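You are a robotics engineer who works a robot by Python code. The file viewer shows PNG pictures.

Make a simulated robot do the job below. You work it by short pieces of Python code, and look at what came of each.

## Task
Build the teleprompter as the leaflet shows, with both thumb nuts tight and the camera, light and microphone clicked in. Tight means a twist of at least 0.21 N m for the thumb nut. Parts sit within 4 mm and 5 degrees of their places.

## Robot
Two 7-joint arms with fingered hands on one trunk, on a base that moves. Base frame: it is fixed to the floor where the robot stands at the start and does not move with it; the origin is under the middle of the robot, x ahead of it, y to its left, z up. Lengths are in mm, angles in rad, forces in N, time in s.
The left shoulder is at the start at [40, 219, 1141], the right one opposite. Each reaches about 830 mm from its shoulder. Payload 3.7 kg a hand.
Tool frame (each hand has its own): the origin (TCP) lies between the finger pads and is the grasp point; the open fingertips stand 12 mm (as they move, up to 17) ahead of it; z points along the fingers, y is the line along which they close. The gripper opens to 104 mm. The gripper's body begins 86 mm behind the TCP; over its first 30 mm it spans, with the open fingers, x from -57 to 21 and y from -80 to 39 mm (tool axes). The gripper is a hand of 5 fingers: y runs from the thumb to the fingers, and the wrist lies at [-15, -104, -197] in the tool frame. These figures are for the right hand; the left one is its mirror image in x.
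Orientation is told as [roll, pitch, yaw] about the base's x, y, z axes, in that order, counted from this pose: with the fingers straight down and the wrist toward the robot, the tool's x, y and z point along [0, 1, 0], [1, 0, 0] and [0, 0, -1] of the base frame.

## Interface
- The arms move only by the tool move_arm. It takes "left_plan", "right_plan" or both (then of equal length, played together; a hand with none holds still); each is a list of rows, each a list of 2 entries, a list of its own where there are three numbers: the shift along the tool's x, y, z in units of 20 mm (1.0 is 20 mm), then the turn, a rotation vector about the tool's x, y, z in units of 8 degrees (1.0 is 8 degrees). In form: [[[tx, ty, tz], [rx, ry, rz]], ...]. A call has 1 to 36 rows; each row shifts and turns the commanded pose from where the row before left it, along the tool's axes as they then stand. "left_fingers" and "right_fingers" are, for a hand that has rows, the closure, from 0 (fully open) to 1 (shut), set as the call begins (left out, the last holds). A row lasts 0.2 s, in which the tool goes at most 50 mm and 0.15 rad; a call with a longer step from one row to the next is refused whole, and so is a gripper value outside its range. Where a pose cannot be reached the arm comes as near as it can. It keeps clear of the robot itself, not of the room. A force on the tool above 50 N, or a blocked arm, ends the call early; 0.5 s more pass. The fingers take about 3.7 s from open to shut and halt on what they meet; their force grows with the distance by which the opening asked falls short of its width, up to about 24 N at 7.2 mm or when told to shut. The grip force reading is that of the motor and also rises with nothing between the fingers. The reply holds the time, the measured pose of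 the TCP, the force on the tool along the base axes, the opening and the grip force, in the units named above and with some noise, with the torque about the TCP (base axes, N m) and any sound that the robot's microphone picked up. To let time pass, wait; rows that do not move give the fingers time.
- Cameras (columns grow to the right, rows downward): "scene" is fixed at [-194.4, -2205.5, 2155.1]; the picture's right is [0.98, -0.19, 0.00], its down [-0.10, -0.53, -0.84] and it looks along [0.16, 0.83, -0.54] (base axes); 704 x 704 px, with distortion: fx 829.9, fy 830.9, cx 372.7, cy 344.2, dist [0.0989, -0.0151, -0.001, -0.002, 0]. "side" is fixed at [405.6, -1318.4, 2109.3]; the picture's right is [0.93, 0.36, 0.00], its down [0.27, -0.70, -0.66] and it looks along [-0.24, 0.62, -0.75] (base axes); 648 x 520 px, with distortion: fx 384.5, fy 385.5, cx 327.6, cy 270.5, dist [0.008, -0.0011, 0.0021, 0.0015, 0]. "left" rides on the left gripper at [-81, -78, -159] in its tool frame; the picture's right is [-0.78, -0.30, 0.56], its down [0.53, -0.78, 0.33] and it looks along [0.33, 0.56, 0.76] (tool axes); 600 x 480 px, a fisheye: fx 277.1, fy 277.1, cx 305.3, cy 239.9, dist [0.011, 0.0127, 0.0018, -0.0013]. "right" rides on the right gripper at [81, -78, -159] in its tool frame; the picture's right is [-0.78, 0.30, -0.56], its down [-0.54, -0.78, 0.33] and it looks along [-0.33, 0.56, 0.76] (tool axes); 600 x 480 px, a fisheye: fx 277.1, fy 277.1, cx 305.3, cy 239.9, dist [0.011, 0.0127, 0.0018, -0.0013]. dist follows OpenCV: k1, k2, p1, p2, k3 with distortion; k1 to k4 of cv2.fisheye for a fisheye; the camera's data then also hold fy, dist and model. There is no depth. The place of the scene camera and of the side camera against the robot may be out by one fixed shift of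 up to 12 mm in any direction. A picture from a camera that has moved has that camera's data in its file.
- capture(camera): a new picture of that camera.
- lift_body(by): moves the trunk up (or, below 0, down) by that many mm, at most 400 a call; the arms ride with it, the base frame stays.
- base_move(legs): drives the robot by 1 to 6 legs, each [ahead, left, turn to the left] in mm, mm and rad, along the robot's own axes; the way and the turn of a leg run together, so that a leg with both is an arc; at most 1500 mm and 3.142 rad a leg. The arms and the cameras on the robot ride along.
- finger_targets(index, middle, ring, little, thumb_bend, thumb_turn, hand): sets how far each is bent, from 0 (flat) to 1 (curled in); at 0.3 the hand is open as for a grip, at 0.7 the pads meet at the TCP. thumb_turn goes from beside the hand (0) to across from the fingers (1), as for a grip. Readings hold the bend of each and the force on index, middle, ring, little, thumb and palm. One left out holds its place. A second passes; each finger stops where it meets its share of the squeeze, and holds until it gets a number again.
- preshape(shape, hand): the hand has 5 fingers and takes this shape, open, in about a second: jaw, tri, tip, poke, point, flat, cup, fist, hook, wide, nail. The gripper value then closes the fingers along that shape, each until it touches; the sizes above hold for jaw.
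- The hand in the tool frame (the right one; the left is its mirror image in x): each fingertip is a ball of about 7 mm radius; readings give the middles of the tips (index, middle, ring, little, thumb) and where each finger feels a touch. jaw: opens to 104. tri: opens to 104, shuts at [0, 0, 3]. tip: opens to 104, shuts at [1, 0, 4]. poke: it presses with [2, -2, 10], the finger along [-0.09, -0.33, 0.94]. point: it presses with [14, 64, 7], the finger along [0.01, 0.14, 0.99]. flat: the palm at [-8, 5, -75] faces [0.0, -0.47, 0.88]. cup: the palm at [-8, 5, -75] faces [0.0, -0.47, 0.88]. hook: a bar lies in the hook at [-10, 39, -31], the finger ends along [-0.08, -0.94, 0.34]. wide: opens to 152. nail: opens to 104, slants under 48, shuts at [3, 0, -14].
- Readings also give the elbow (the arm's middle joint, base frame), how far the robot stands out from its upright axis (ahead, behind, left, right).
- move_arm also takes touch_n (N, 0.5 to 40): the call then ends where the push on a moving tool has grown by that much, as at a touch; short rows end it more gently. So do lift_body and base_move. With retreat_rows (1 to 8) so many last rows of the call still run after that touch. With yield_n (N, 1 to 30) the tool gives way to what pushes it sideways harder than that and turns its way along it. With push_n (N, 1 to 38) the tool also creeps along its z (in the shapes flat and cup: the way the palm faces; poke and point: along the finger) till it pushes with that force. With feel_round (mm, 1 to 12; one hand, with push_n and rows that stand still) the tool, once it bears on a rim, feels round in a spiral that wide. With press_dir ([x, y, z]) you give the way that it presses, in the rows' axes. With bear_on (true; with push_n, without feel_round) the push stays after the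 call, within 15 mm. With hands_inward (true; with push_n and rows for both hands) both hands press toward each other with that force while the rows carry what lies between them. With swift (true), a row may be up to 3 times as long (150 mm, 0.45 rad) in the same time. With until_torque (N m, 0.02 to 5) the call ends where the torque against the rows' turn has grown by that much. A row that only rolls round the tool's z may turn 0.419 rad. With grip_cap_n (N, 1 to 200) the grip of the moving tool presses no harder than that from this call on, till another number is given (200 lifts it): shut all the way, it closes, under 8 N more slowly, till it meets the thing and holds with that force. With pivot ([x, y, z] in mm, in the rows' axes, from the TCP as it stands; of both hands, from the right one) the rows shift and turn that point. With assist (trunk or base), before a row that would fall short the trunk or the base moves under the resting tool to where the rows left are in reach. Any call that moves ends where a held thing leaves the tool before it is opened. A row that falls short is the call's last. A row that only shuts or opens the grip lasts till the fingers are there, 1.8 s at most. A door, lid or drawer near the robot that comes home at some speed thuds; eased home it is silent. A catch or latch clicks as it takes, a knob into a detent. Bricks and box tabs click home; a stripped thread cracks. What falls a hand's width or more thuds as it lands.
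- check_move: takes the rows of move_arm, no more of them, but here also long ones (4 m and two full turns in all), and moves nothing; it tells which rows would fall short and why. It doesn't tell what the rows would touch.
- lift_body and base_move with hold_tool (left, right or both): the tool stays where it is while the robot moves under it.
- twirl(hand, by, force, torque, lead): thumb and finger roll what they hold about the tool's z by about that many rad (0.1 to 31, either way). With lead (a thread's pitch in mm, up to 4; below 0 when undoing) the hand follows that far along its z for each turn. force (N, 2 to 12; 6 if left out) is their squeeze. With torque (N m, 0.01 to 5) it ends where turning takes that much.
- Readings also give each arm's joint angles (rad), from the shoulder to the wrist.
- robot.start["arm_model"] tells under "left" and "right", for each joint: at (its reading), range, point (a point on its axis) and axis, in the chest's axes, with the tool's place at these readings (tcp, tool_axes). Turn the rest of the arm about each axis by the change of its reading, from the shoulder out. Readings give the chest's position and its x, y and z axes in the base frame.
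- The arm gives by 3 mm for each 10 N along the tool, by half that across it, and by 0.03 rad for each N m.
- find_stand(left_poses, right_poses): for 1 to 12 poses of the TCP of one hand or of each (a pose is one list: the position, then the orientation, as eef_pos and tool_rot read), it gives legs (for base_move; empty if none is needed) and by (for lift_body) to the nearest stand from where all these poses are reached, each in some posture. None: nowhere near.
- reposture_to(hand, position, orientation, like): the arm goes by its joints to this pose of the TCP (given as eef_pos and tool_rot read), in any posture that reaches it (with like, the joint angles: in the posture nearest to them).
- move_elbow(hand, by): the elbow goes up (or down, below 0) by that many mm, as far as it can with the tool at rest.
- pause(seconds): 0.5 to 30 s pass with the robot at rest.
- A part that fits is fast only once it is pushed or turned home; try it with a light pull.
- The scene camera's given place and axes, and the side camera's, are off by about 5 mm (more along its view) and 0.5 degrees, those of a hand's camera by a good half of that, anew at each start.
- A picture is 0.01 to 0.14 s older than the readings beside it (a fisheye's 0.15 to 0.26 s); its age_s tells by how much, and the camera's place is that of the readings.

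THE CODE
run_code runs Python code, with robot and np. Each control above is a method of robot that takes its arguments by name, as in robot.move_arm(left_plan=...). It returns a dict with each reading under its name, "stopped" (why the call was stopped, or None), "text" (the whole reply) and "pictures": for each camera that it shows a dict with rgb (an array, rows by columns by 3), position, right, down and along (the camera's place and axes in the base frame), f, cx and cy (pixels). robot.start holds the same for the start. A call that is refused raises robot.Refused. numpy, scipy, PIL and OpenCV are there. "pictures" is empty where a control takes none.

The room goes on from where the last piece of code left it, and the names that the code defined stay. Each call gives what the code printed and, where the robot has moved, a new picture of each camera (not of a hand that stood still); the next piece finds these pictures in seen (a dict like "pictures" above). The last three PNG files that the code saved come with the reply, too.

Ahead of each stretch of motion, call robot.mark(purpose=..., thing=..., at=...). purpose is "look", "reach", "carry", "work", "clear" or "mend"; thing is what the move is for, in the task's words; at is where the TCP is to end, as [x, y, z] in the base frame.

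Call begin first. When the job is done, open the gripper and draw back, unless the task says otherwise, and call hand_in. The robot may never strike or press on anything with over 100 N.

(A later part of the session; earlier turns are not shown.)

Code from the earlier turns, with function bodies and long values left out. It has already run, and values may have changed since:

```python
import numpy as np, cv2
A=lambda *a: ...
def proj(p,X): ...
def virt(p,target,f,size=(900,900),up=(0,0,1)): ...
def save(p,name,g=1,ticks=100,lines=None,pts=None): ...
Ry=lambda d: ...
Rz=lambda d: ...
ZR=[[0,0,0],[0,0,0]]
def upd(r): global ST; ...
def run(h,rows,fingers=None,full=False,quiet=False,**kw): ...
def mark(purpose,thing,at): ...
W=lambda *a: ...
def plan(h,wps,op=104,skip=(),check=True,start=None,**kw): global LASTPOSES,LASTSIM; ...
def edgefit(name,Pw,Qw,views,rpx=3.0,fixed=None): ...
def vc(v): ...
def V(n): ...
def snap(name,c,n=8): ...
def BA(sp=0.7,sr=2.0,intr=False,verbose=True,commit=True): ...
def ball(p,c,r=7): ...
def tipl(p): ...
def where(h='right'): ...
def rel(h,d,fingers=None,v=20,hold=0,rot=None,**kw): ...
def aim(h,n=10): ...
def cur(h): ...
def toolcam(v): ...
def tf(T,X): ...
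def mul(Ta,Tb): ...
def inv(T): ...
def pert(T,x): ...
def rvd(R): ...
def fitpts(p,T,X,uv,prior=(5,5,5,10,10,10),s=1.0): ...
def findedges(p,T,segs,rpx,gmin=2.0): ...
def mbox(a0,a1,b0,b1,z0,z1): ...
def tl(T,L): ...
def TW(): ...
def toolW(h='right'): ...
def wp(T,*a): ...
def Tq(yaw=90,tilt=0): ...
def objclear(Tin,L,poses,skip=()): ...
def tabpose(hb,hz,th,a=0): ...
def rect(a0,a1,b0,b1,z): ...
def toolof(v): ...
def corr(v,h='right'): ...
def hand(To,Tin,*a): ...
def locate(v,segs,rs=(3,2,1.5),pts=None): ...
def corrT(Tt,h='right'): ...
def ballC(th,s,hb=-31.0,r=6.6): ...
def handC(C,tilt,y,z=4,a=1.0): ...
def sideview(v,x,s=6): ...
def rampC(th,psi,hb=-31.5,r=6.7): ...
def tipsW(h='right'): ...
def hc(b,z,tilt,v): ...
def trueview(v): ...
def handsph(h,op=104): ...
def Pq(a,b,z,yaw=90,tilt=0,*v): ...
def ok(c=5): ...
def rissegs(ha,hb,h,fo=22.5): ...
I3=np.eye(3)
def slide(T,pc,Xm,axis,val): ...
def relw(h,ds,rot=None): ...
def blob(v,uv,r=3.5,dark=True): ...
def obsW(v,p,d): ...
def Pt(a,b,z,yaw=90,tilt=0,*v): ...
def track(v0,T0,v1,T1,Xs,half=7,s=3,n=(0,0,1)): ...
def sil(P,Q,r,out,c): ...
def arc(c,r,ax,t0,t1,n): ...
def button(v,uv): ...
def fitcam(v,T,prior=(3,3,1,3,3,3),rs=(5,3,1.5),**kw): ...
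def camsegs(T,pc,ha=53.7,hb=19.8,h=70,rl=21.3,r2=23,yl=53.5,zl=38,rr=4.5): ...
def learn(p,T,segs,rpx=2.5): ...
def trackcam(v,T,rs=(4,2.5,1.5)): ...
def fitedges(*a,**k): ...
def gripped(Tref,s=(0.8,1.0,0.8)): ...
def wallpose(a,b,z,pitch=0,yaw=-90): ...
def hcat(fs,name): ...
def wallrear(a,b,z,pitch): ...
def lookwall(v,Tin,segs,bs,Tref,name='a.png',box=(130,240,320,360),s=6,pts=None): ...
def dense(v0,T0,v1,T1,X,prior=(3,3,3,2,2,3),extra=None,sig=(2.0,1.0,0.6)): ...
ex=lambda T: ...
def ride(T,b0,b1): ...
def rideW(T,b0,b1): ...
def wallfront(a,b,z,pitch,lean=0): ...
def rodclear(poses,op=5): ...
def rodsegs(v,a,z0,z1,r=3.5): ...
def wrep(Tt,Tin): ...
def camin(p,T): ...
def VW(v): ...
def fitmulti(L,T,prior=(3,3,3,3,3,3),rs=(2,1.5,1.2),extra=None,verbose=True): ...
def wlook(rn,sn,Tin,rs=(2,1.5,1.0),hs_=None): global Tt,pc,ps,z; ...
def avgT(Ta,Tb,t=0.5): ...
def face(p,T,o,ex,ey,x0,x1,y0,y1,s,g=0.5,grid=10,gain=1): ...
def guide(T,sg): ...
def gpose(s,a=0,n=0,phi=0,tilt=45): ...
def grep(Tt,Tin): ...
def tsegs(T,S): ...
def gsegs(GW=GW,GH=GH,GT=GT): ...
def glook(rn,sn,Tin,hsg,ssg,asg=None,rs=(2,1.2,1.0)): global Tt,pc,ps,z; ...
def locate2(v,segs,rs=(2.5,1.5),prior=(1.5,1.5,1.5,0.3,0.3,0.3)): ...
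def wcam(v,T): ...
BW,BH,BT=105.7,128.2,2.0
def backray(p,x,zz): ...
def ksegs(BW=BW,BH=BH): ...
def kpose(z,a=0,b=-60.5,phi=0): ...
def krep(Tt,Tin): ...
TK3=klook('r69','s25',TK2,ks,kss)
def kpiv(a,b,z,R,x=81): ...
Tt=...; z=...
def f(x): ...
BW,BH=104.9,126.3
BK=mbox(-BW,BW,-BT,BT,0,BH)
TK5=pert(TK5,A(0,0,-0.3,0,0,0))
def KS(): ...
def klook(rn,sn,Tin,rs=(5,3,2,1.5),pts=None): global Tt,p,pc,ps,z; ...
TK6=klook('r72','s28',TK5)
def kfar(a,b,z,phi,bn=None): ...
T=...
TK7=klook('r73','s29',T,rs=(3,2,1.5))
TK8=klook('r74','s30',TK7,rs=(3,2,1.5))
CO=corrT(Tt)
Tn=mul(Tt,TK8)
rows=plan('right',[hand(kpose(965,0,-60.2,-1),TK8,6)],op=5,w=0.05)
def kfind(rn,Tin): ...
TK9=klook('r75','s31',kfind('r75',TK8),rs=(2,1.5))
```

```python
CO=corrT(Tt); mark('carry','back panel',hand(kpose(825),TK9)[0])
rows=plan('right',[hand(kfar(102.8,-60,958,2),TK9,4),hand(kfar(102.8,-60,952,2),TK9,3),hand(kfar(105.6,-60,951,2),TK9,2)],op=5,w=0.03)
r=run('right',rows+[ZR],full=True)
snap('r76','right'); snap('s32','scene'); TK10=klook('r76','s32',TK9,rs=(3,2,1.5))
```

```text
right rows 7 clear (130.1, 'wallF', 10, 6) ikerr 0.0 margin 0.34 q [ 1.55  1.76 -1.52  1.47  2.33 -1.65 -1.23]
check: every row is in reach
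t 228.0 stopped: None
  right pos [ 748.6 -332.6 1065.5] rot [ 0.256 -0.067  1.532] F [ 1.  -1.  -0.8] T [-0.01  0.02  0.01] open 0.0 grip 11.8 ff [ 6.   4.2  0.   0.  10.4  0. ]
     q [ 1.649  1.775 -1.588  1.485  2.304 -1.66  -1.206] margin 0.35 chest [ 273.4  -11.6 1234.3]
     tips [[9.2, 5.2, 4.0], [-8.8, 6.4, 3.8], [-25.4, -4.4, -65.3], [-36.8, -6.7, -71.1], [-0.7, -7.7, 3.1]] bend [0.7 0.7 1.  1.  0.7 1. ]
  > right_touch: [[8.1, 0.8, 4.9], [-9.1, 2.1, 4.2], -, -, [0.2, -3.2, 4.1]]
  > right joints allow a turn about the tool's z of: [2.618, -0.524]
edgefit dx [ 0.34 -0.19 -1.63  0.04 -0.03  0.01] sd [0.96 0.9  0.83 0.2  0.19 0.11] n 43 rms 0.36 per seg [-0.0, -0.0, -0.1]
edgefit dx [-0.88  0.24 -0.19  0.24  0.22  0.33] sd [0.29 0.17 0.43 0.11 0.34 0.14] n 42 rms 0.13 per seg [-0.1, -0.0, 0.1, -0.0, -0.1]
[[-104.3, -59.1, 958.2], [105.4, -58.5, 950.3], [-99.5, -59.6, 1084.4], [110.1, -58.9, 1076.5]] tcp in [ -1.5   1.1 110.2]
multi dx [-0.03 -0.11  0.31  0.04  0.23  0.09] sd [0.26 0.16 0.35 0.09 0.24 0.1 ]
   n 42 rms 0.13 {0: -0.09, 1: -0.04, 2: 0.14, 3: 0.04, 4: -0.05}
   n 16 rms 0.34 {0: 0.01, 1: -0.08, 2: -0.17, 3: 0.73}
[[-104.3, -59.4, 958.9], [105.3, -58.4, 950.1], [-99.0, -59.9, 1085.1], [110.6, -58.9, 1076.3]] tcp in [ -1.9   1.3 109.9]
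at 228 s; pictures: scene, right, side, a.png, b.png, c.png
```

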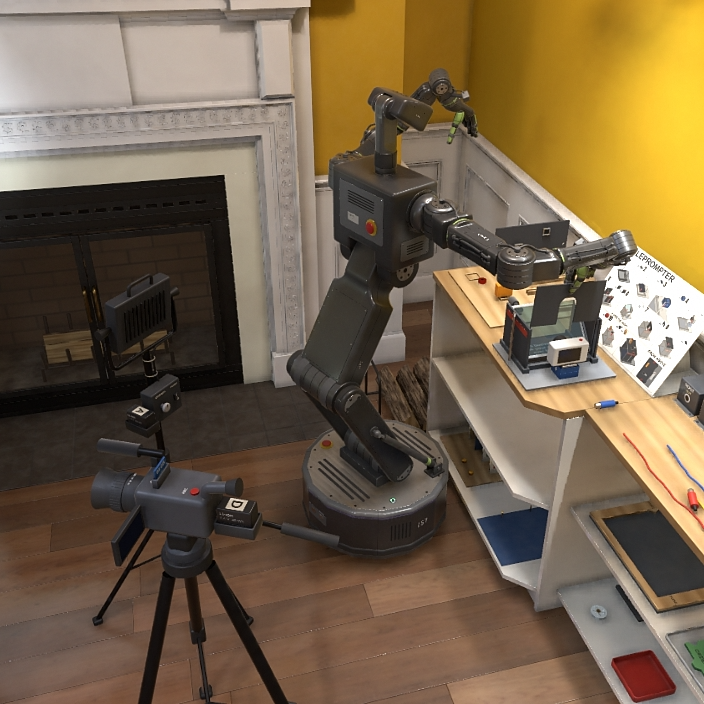

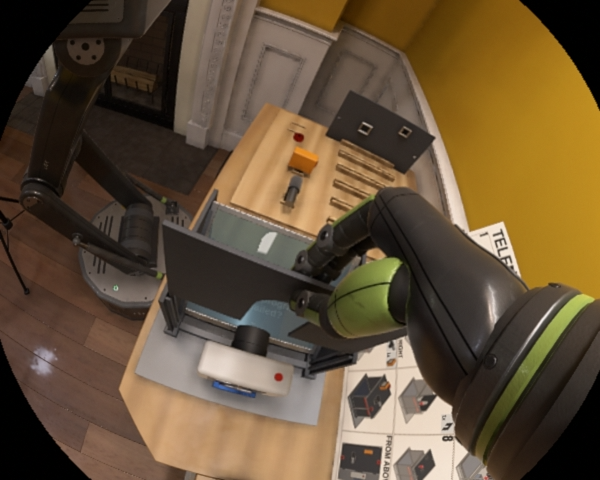

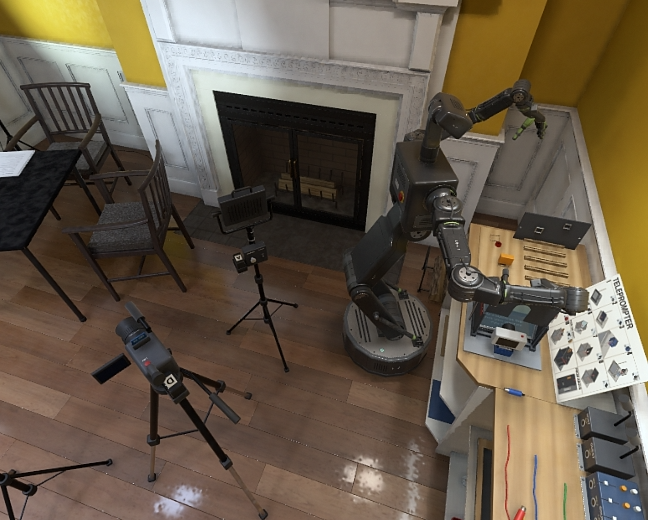

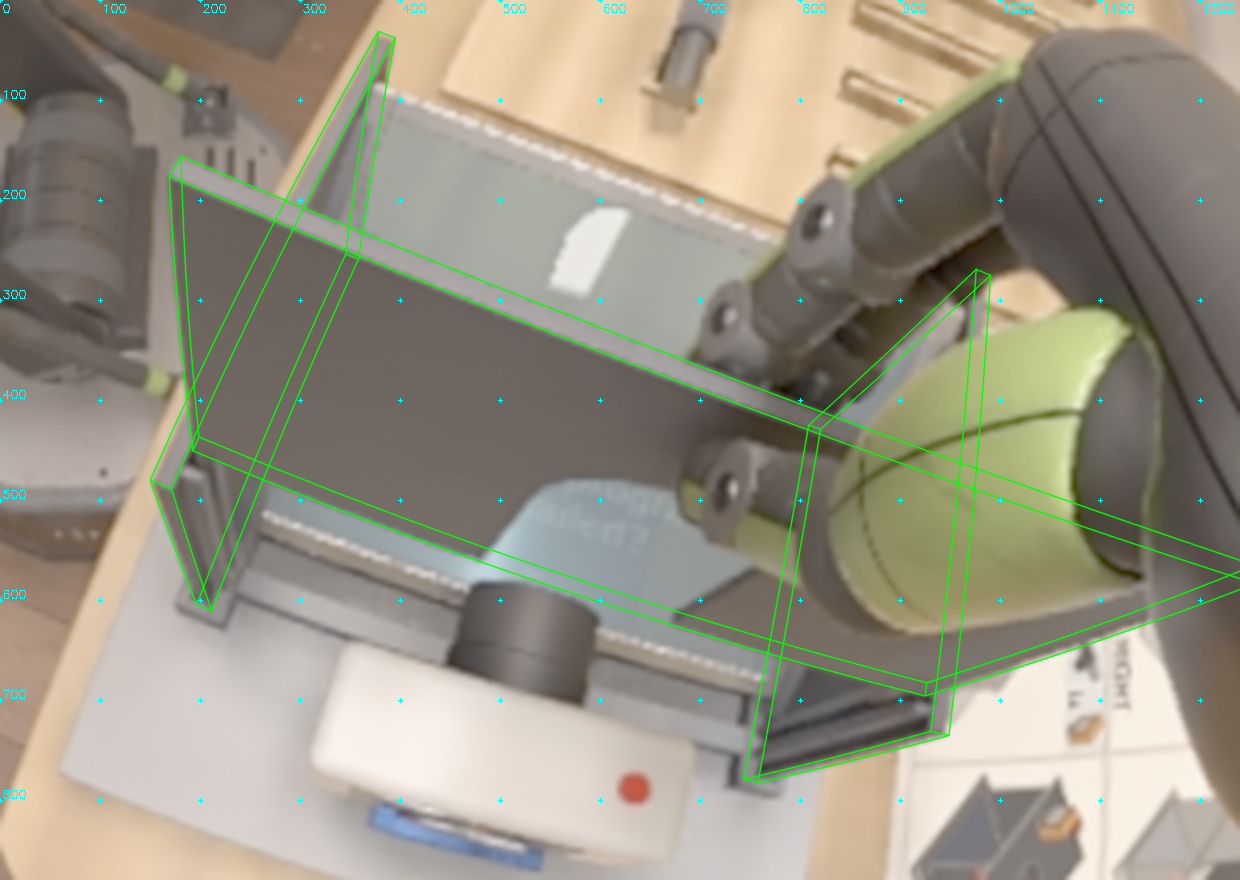

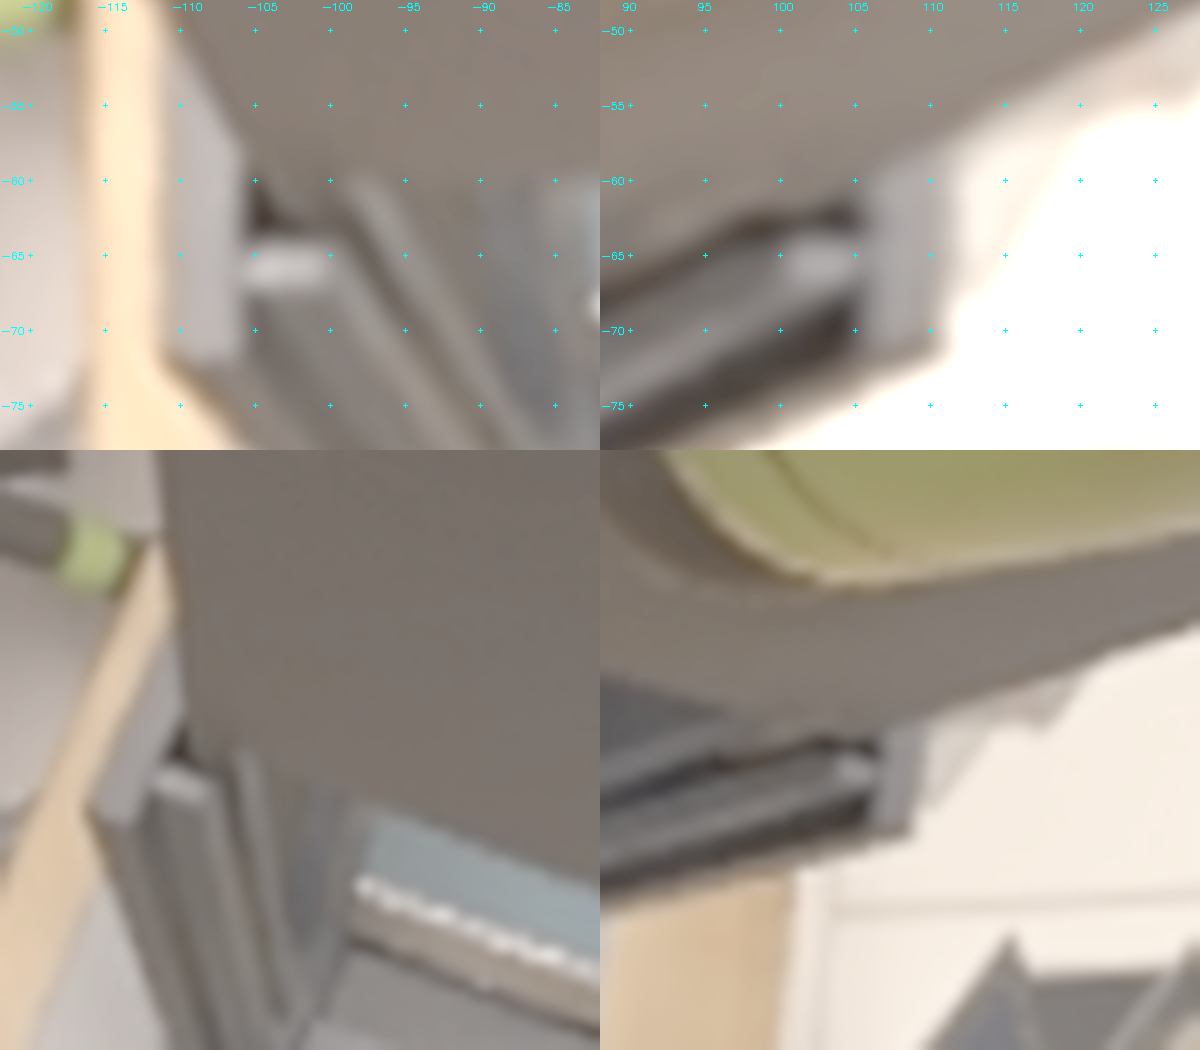

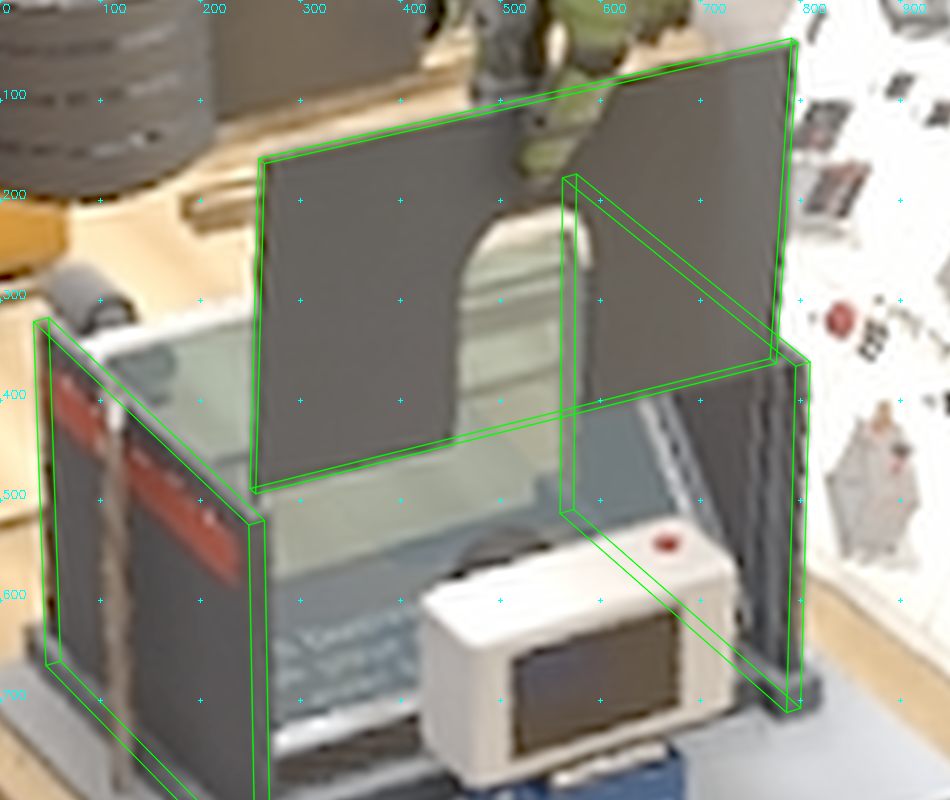

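```python
CO=corrT(Tt)
rows=plan('right',[hand(kfar(105.5,-59.8,949.5,2),TK10,1.5),hand(kfar(105.5,-60,947,0.5),TK10,2.5),hand(kfar(104.9,-60,936,0),TK10,4)],op=5,w=0.02)
r=run('right',rows+[ZR],full=True)
snap('r77','right'); snap('s33','scene'); TK11=klook('r77','s33',TK10,rs=(3,2,1.5))
```

```text
right rows 9 clear (120.1, 'wallF', 10, 8) ikerr 0.0 margin 0.35 q [ 1.52  1.81 -1.55  1.53  2.32 -1.56 -1.28]
check: every row is in reach
t 230.1 stopped: None
  right pos [ 743.3 -334.9 1047.3] rot [ 0.216 -0.07   1.535] F [ 0.6 -0.1 -1.3] T [ 0.04  0.02 -0.01] open 0.0 grip 12.2 ff [ 6.   4.3  0.1  0.1 10.5  0. ]
     q [ 1.634  1.815 -1.628  1.531  2.299 -1.587 -1.265] margin 0.42 chest [ 273.3  -11.7 1234.3]
     tips [[9.2, 5.2, 4.0], [-8.8, 6.4, 3.8], [-25.4, -4.4, -65.3], [-36.8, -6.7, -71.1], [-0.7, -7.7, 3.1]] bend [0.7 0.7 1.  1.  0.7 1. ]
  > right_touch: [[8.3, -0.8, 3.8], [-8.8, 2.4, 4.1], -, -, [0.4, -3.1, 5.0]]
  > right joints allow a turn about the tool's z of: [2.793, -0.698]
edgefit dx [ 0.63  0.68 -1.48 -0.08  0.01 -0.06] sd [0.93 0.88 0.8  0.21 0.2  0.1 ] n 42 rms 0.32 per seg [0.0, 0.0, -0.1]
edgefit dx [-0.32 -0.07 -0.32 -0.01  0.02  0.25] sd [0.36 0.21 0.45 0.12 0.4  0.17] n 41 rms 0.48 per seg [0.1, -0.0, 0.0, 0.1, -0.1]
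[[-105.1, -61.8, 935.8], [104.7, -60.2, 935.5], [-105.0, -61.9, 1062.1], [104.8, -60.3, 1061.8]] tcp in [ -1.6   1.4 110.2]
multi dx [ 0.18  0.11  0.12  0.05 -0.05  0.04] sd [0.31 0.2  0.36 0.11 0.27 0.12]
   n 39 rms 0.41 {0: -0.09, 1: -0.02, 2: 0.01, 3: 0.05, 4: -0.06}
   n 14 rms 0.07 {0: -0.01, 1: -0.01, 2: -0.02, 3: 0.06}
[[-105.0, -61.7, 935.9], [104.8, -60.0, 935.8], [-104.9, -62.0, 1062.2], [104.9, -60.2, 1062.1]] tcp in [ -1.7   1.4 110.1]
at 230 s; pictures: scene, right, side, a.png, b.png, c.png
```

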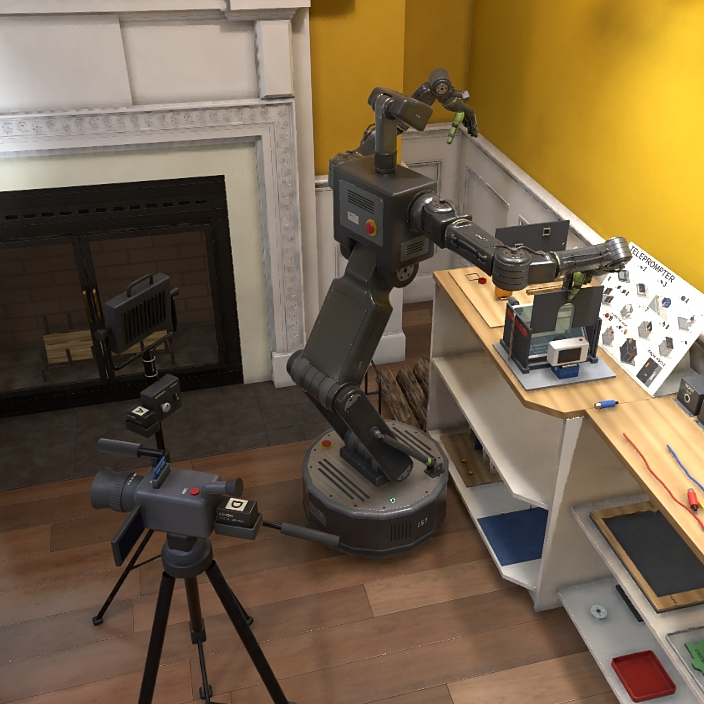

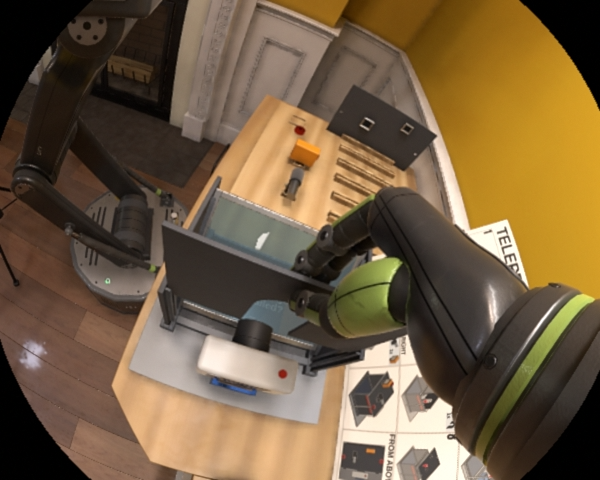

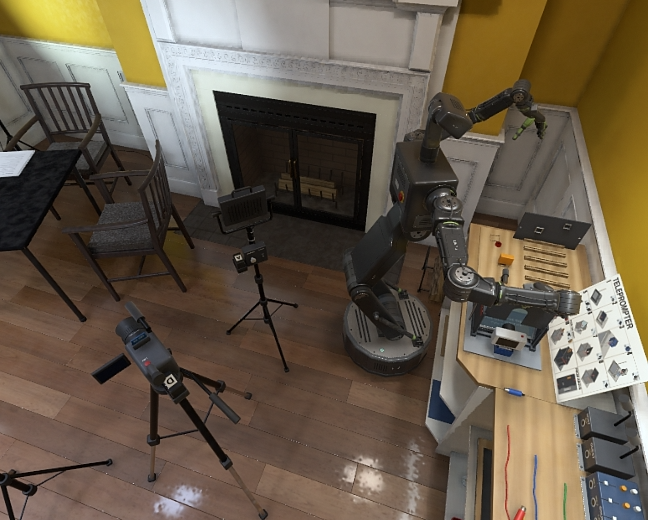

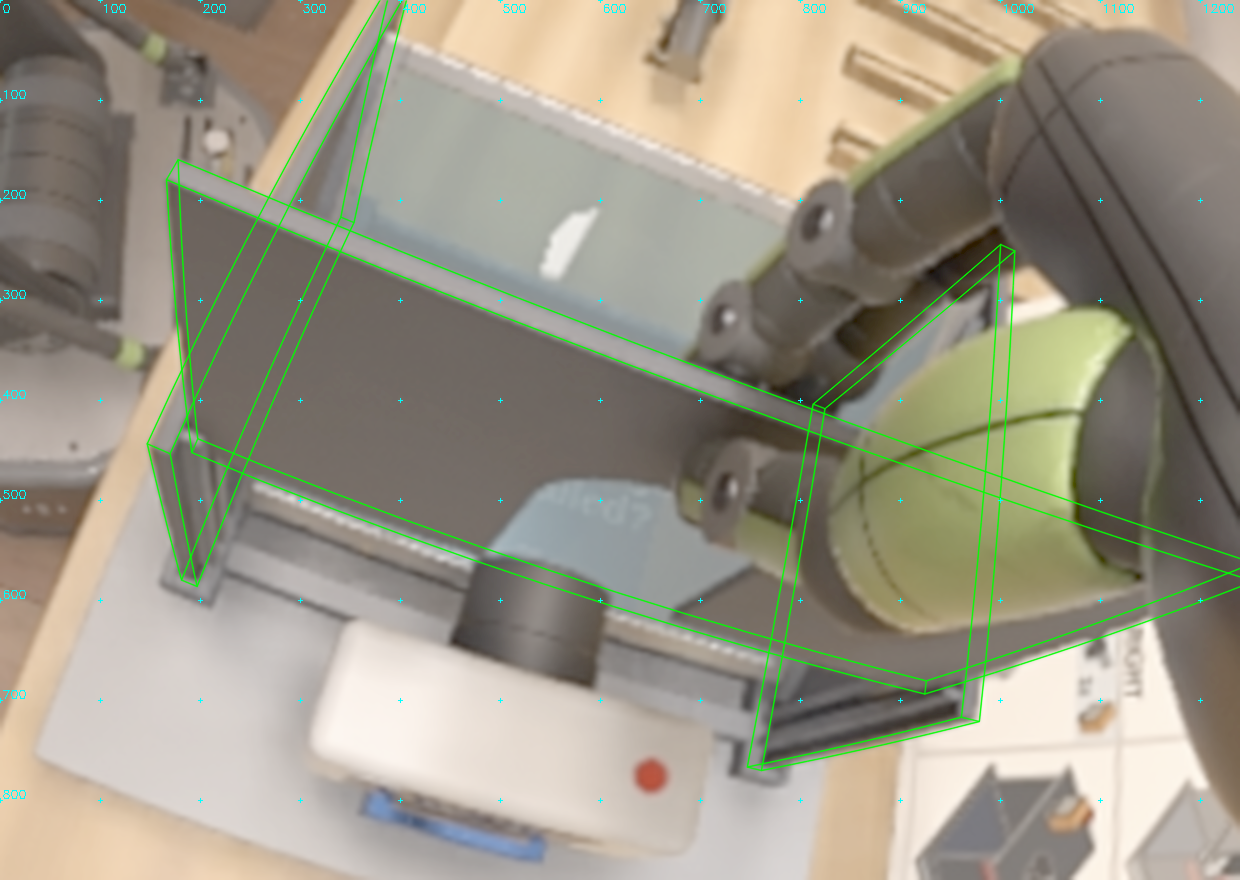

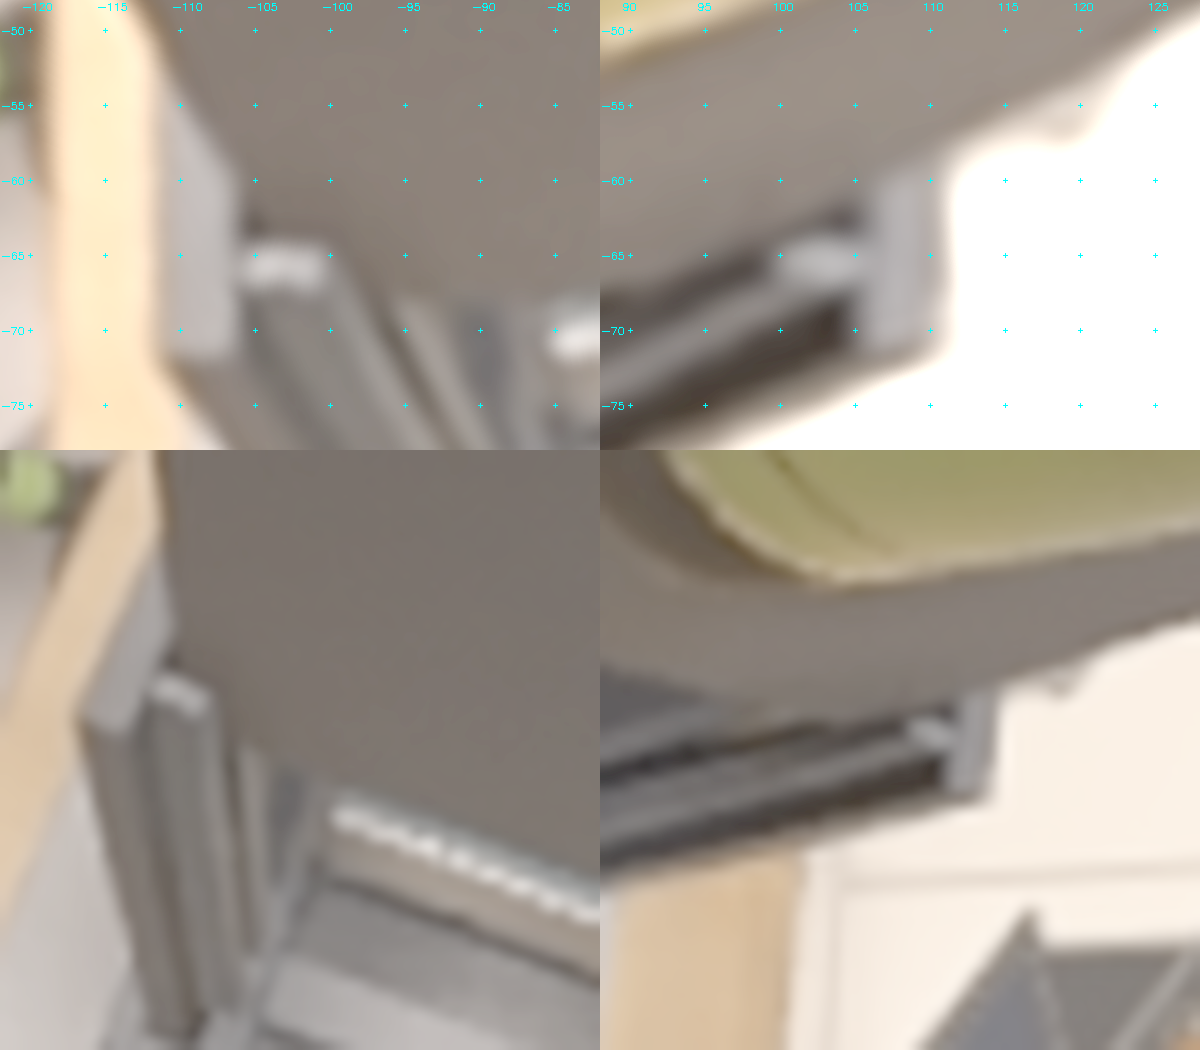

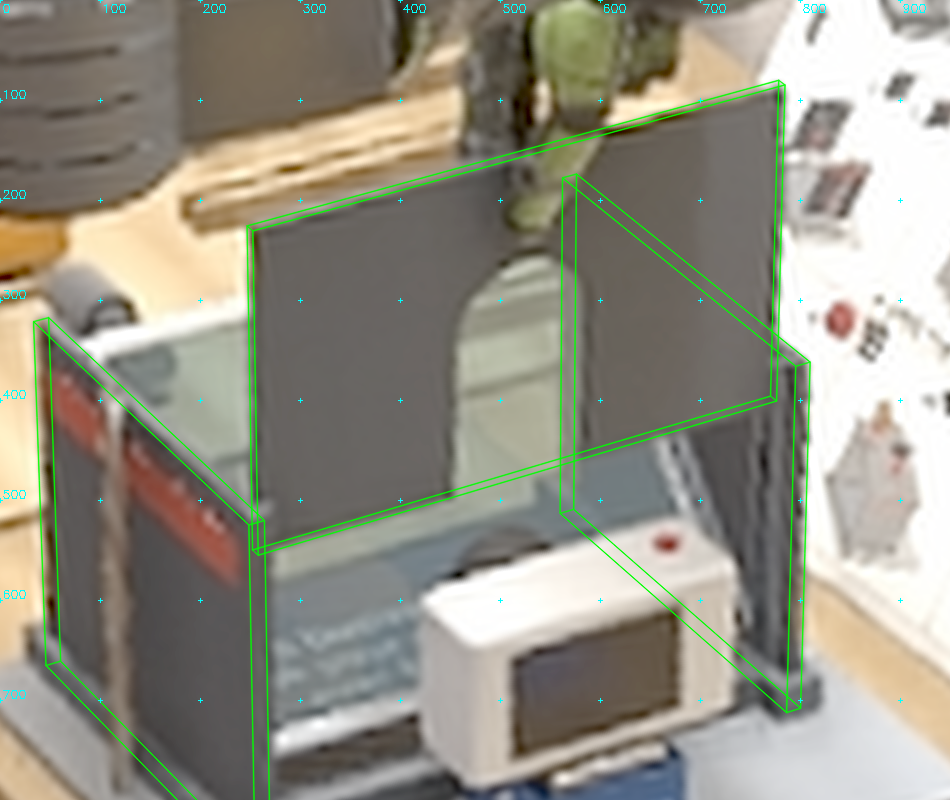

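```python
import inspect
import os
print(os.getcwd(), os.listdir('.'))
print(where()); krep(Tt,TK11)
CO=corrT(Tt); print(CO[0], rvd(CO[1]))
rows=plan('right',[hand(kpose(900,0,-60,0),TK11,5)],op=5,w=0.02,skip=('cam','lens'))
print(len(rows)); print(np.round(rows[0],3), np.round(rows[-1],3))
save(V('r77'),'a.png',0.6)
q=virt(V('s33'),W(0,-30,900),5000,(950,800)); save(q,'b.png',0.6)
```

```text
/workdir/runs/start0 ['now.json', '.link', 'lib9.py', 'lib3.py', '.new', 'a.png', 'lib4.py', '.mark', 'lib8.py', 'c.png', 'scene.png', '.shown', 'lib6.py', 'lib.py', 'lib2.py', 'printed.txt', 'lib5.py', 'lib7.py', 'pics', 'side.png', 'b.png', 'right.png']
(array([  -2. ,  -59.1, 1047.6]), array([12.39, -3.98, 84.44]))
[[-105.0, -61.7, 935.9], [104.8, -60.0, 935.8], [-104.9, -62.0, 1062.2], [104.9, -60.2, 1062.1]] tcp in [ -1.7   1.4 110.1]
[-0.242  0.597  1.62 ] [ 0.094 -0.006  0.04 ]
right rows 10 clear (96.6, 'wallF', 35, 9) ikerr 0.0 margin 0.43 q [ 1.5   1.8  -1.65  1.52  2.34 -1.47 -1.35]
check: every row is in reach
10
[[-0.012 -0.002  0.057]
 [ 0.    -0.     0.002]] [[-0.012 -0.002  0.057]
 [ 0.    -0.     0.002]]
at 230 s; pictures: scene, side, a.png, b.png
```

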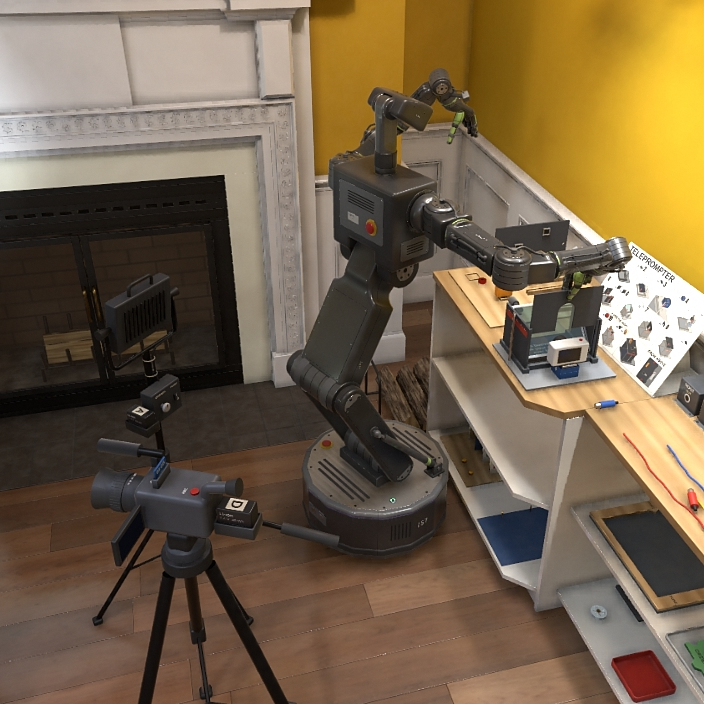

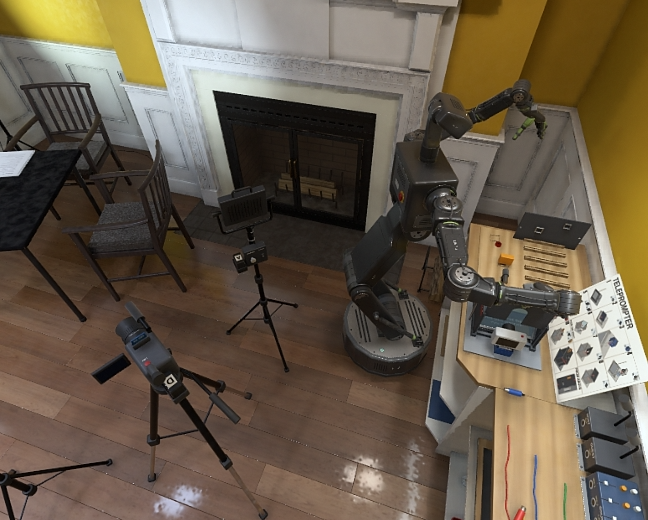

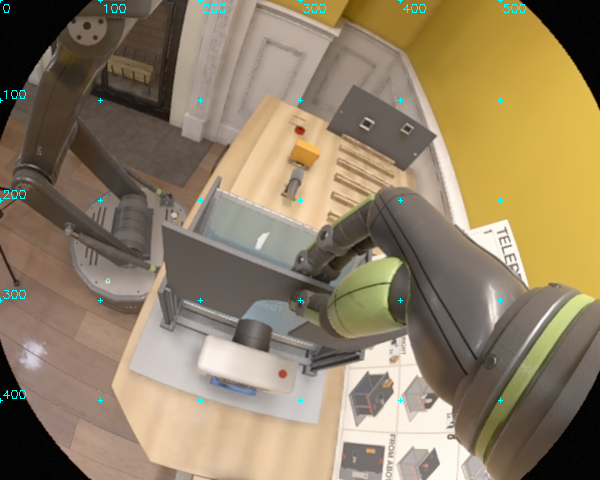

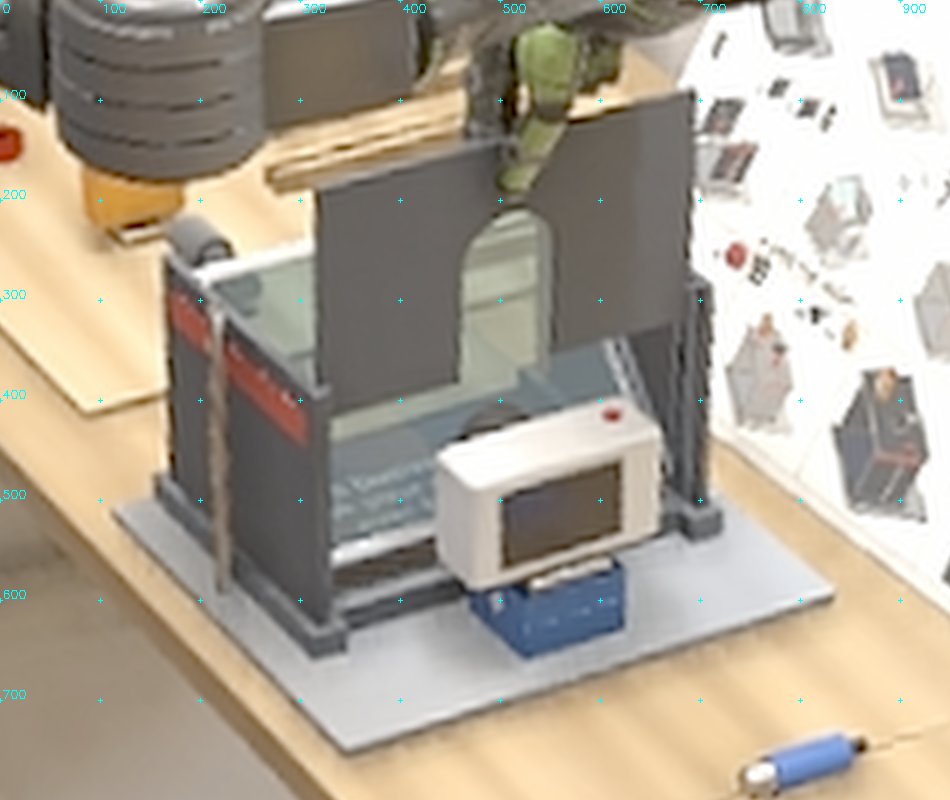

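```python
mark('carry','back panel',W(-2,-59,937))
rows=plan('right',[hand(kpose(860,0,-60,0),TK11,5)],op=5,w=0.02,skip=('cam','lens'))
r=run('right',rows+[ZR,ZR],None,touch_n=3.5)
TK12=klook('r78','s34',TK11)
```

```text
right rows 18 clear (64.0, 'wallF', 35, 17) ikerr 0.0 margin 0.43 q [ 1.41  1.77 -1.71  1.5   2.39 -1.36 -1.46]
check: every row is in reach
t 234.3 stopped: None
  right pos [ 741.8 -334.   972.5] rot [ 0.21  -0.068  1.523] F [ 1.1 -0.4 -0.8] T [-0.03 -0.01  0.03] open 0.0 grip 12.0 ff [ 6.5  5.1  0.1  0.1 11.5  0. ]
     q [ 1.607  1.792 -1.852  1.511  2.334 -1.393 -1.429] margin 0.53 chest [ 273.4  -11.7 1234. ]
  > left_mean force: [0.0, -0.12, 0.21]
  > right_mean force: [-0.11, 0.07, -1.18]
  > right_touch: [[8.6, -0.4, 3.0], [-9.3, 1.6, 2.9], -, -, [1.3, -2.4, 3.9]]
  > right joints allow a turn about the tool's z of: [3.142, -1.92]
edgefit dx [-0.21 -0.87 -1.3  -0.07 -0.07 -0.05] sd [0.75 0.65 0.62 0.23 0.22 0.09] n 53 rms 0.36 per seg [-0.0, -0.0, -0.0]
edgefit dx [ 2.26 -0.59  0.62 -0.18 -1.41 -0.65] sd [0.33 0.19 0.46 0.11 0.36 0.15] n 41 rms 0.38 per seg [0.1, 0.0, -0.2, -0.1, 0.1]
[[-103.0, -58.5, 857.8], [106.7, -61.3, 863.5], [-106.4, -58.1, 984.0], [103.3, -60.8, 989.7]] tcp in [ -1.3   1.6 109.6]
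multi dx [ 0.13 -0.17  0.93  0.13  0.26  0.19] sd [0.3  0.19 0.5  0.1  0.28 0.12]
   n 40 rms 0.24 {0: 0.05, 1: -0.02, 2: -0.19, 3: -0.1, 4: 0.27}
   n 14 rms 0.36 {0: -0.03, 1: -0.07, 2: 0.0, 3: 0.43}
[[-102.9, -59.1, 859.2], [106.9, -61.1, 863.9], [-105.7, -58.9, 985.5], [104.0, -60.9, 990.2]] tcp in [ -1.9   2.  108.6]
at 234 s; pictures: scene, right, side, a.png, b.png, c.png
```

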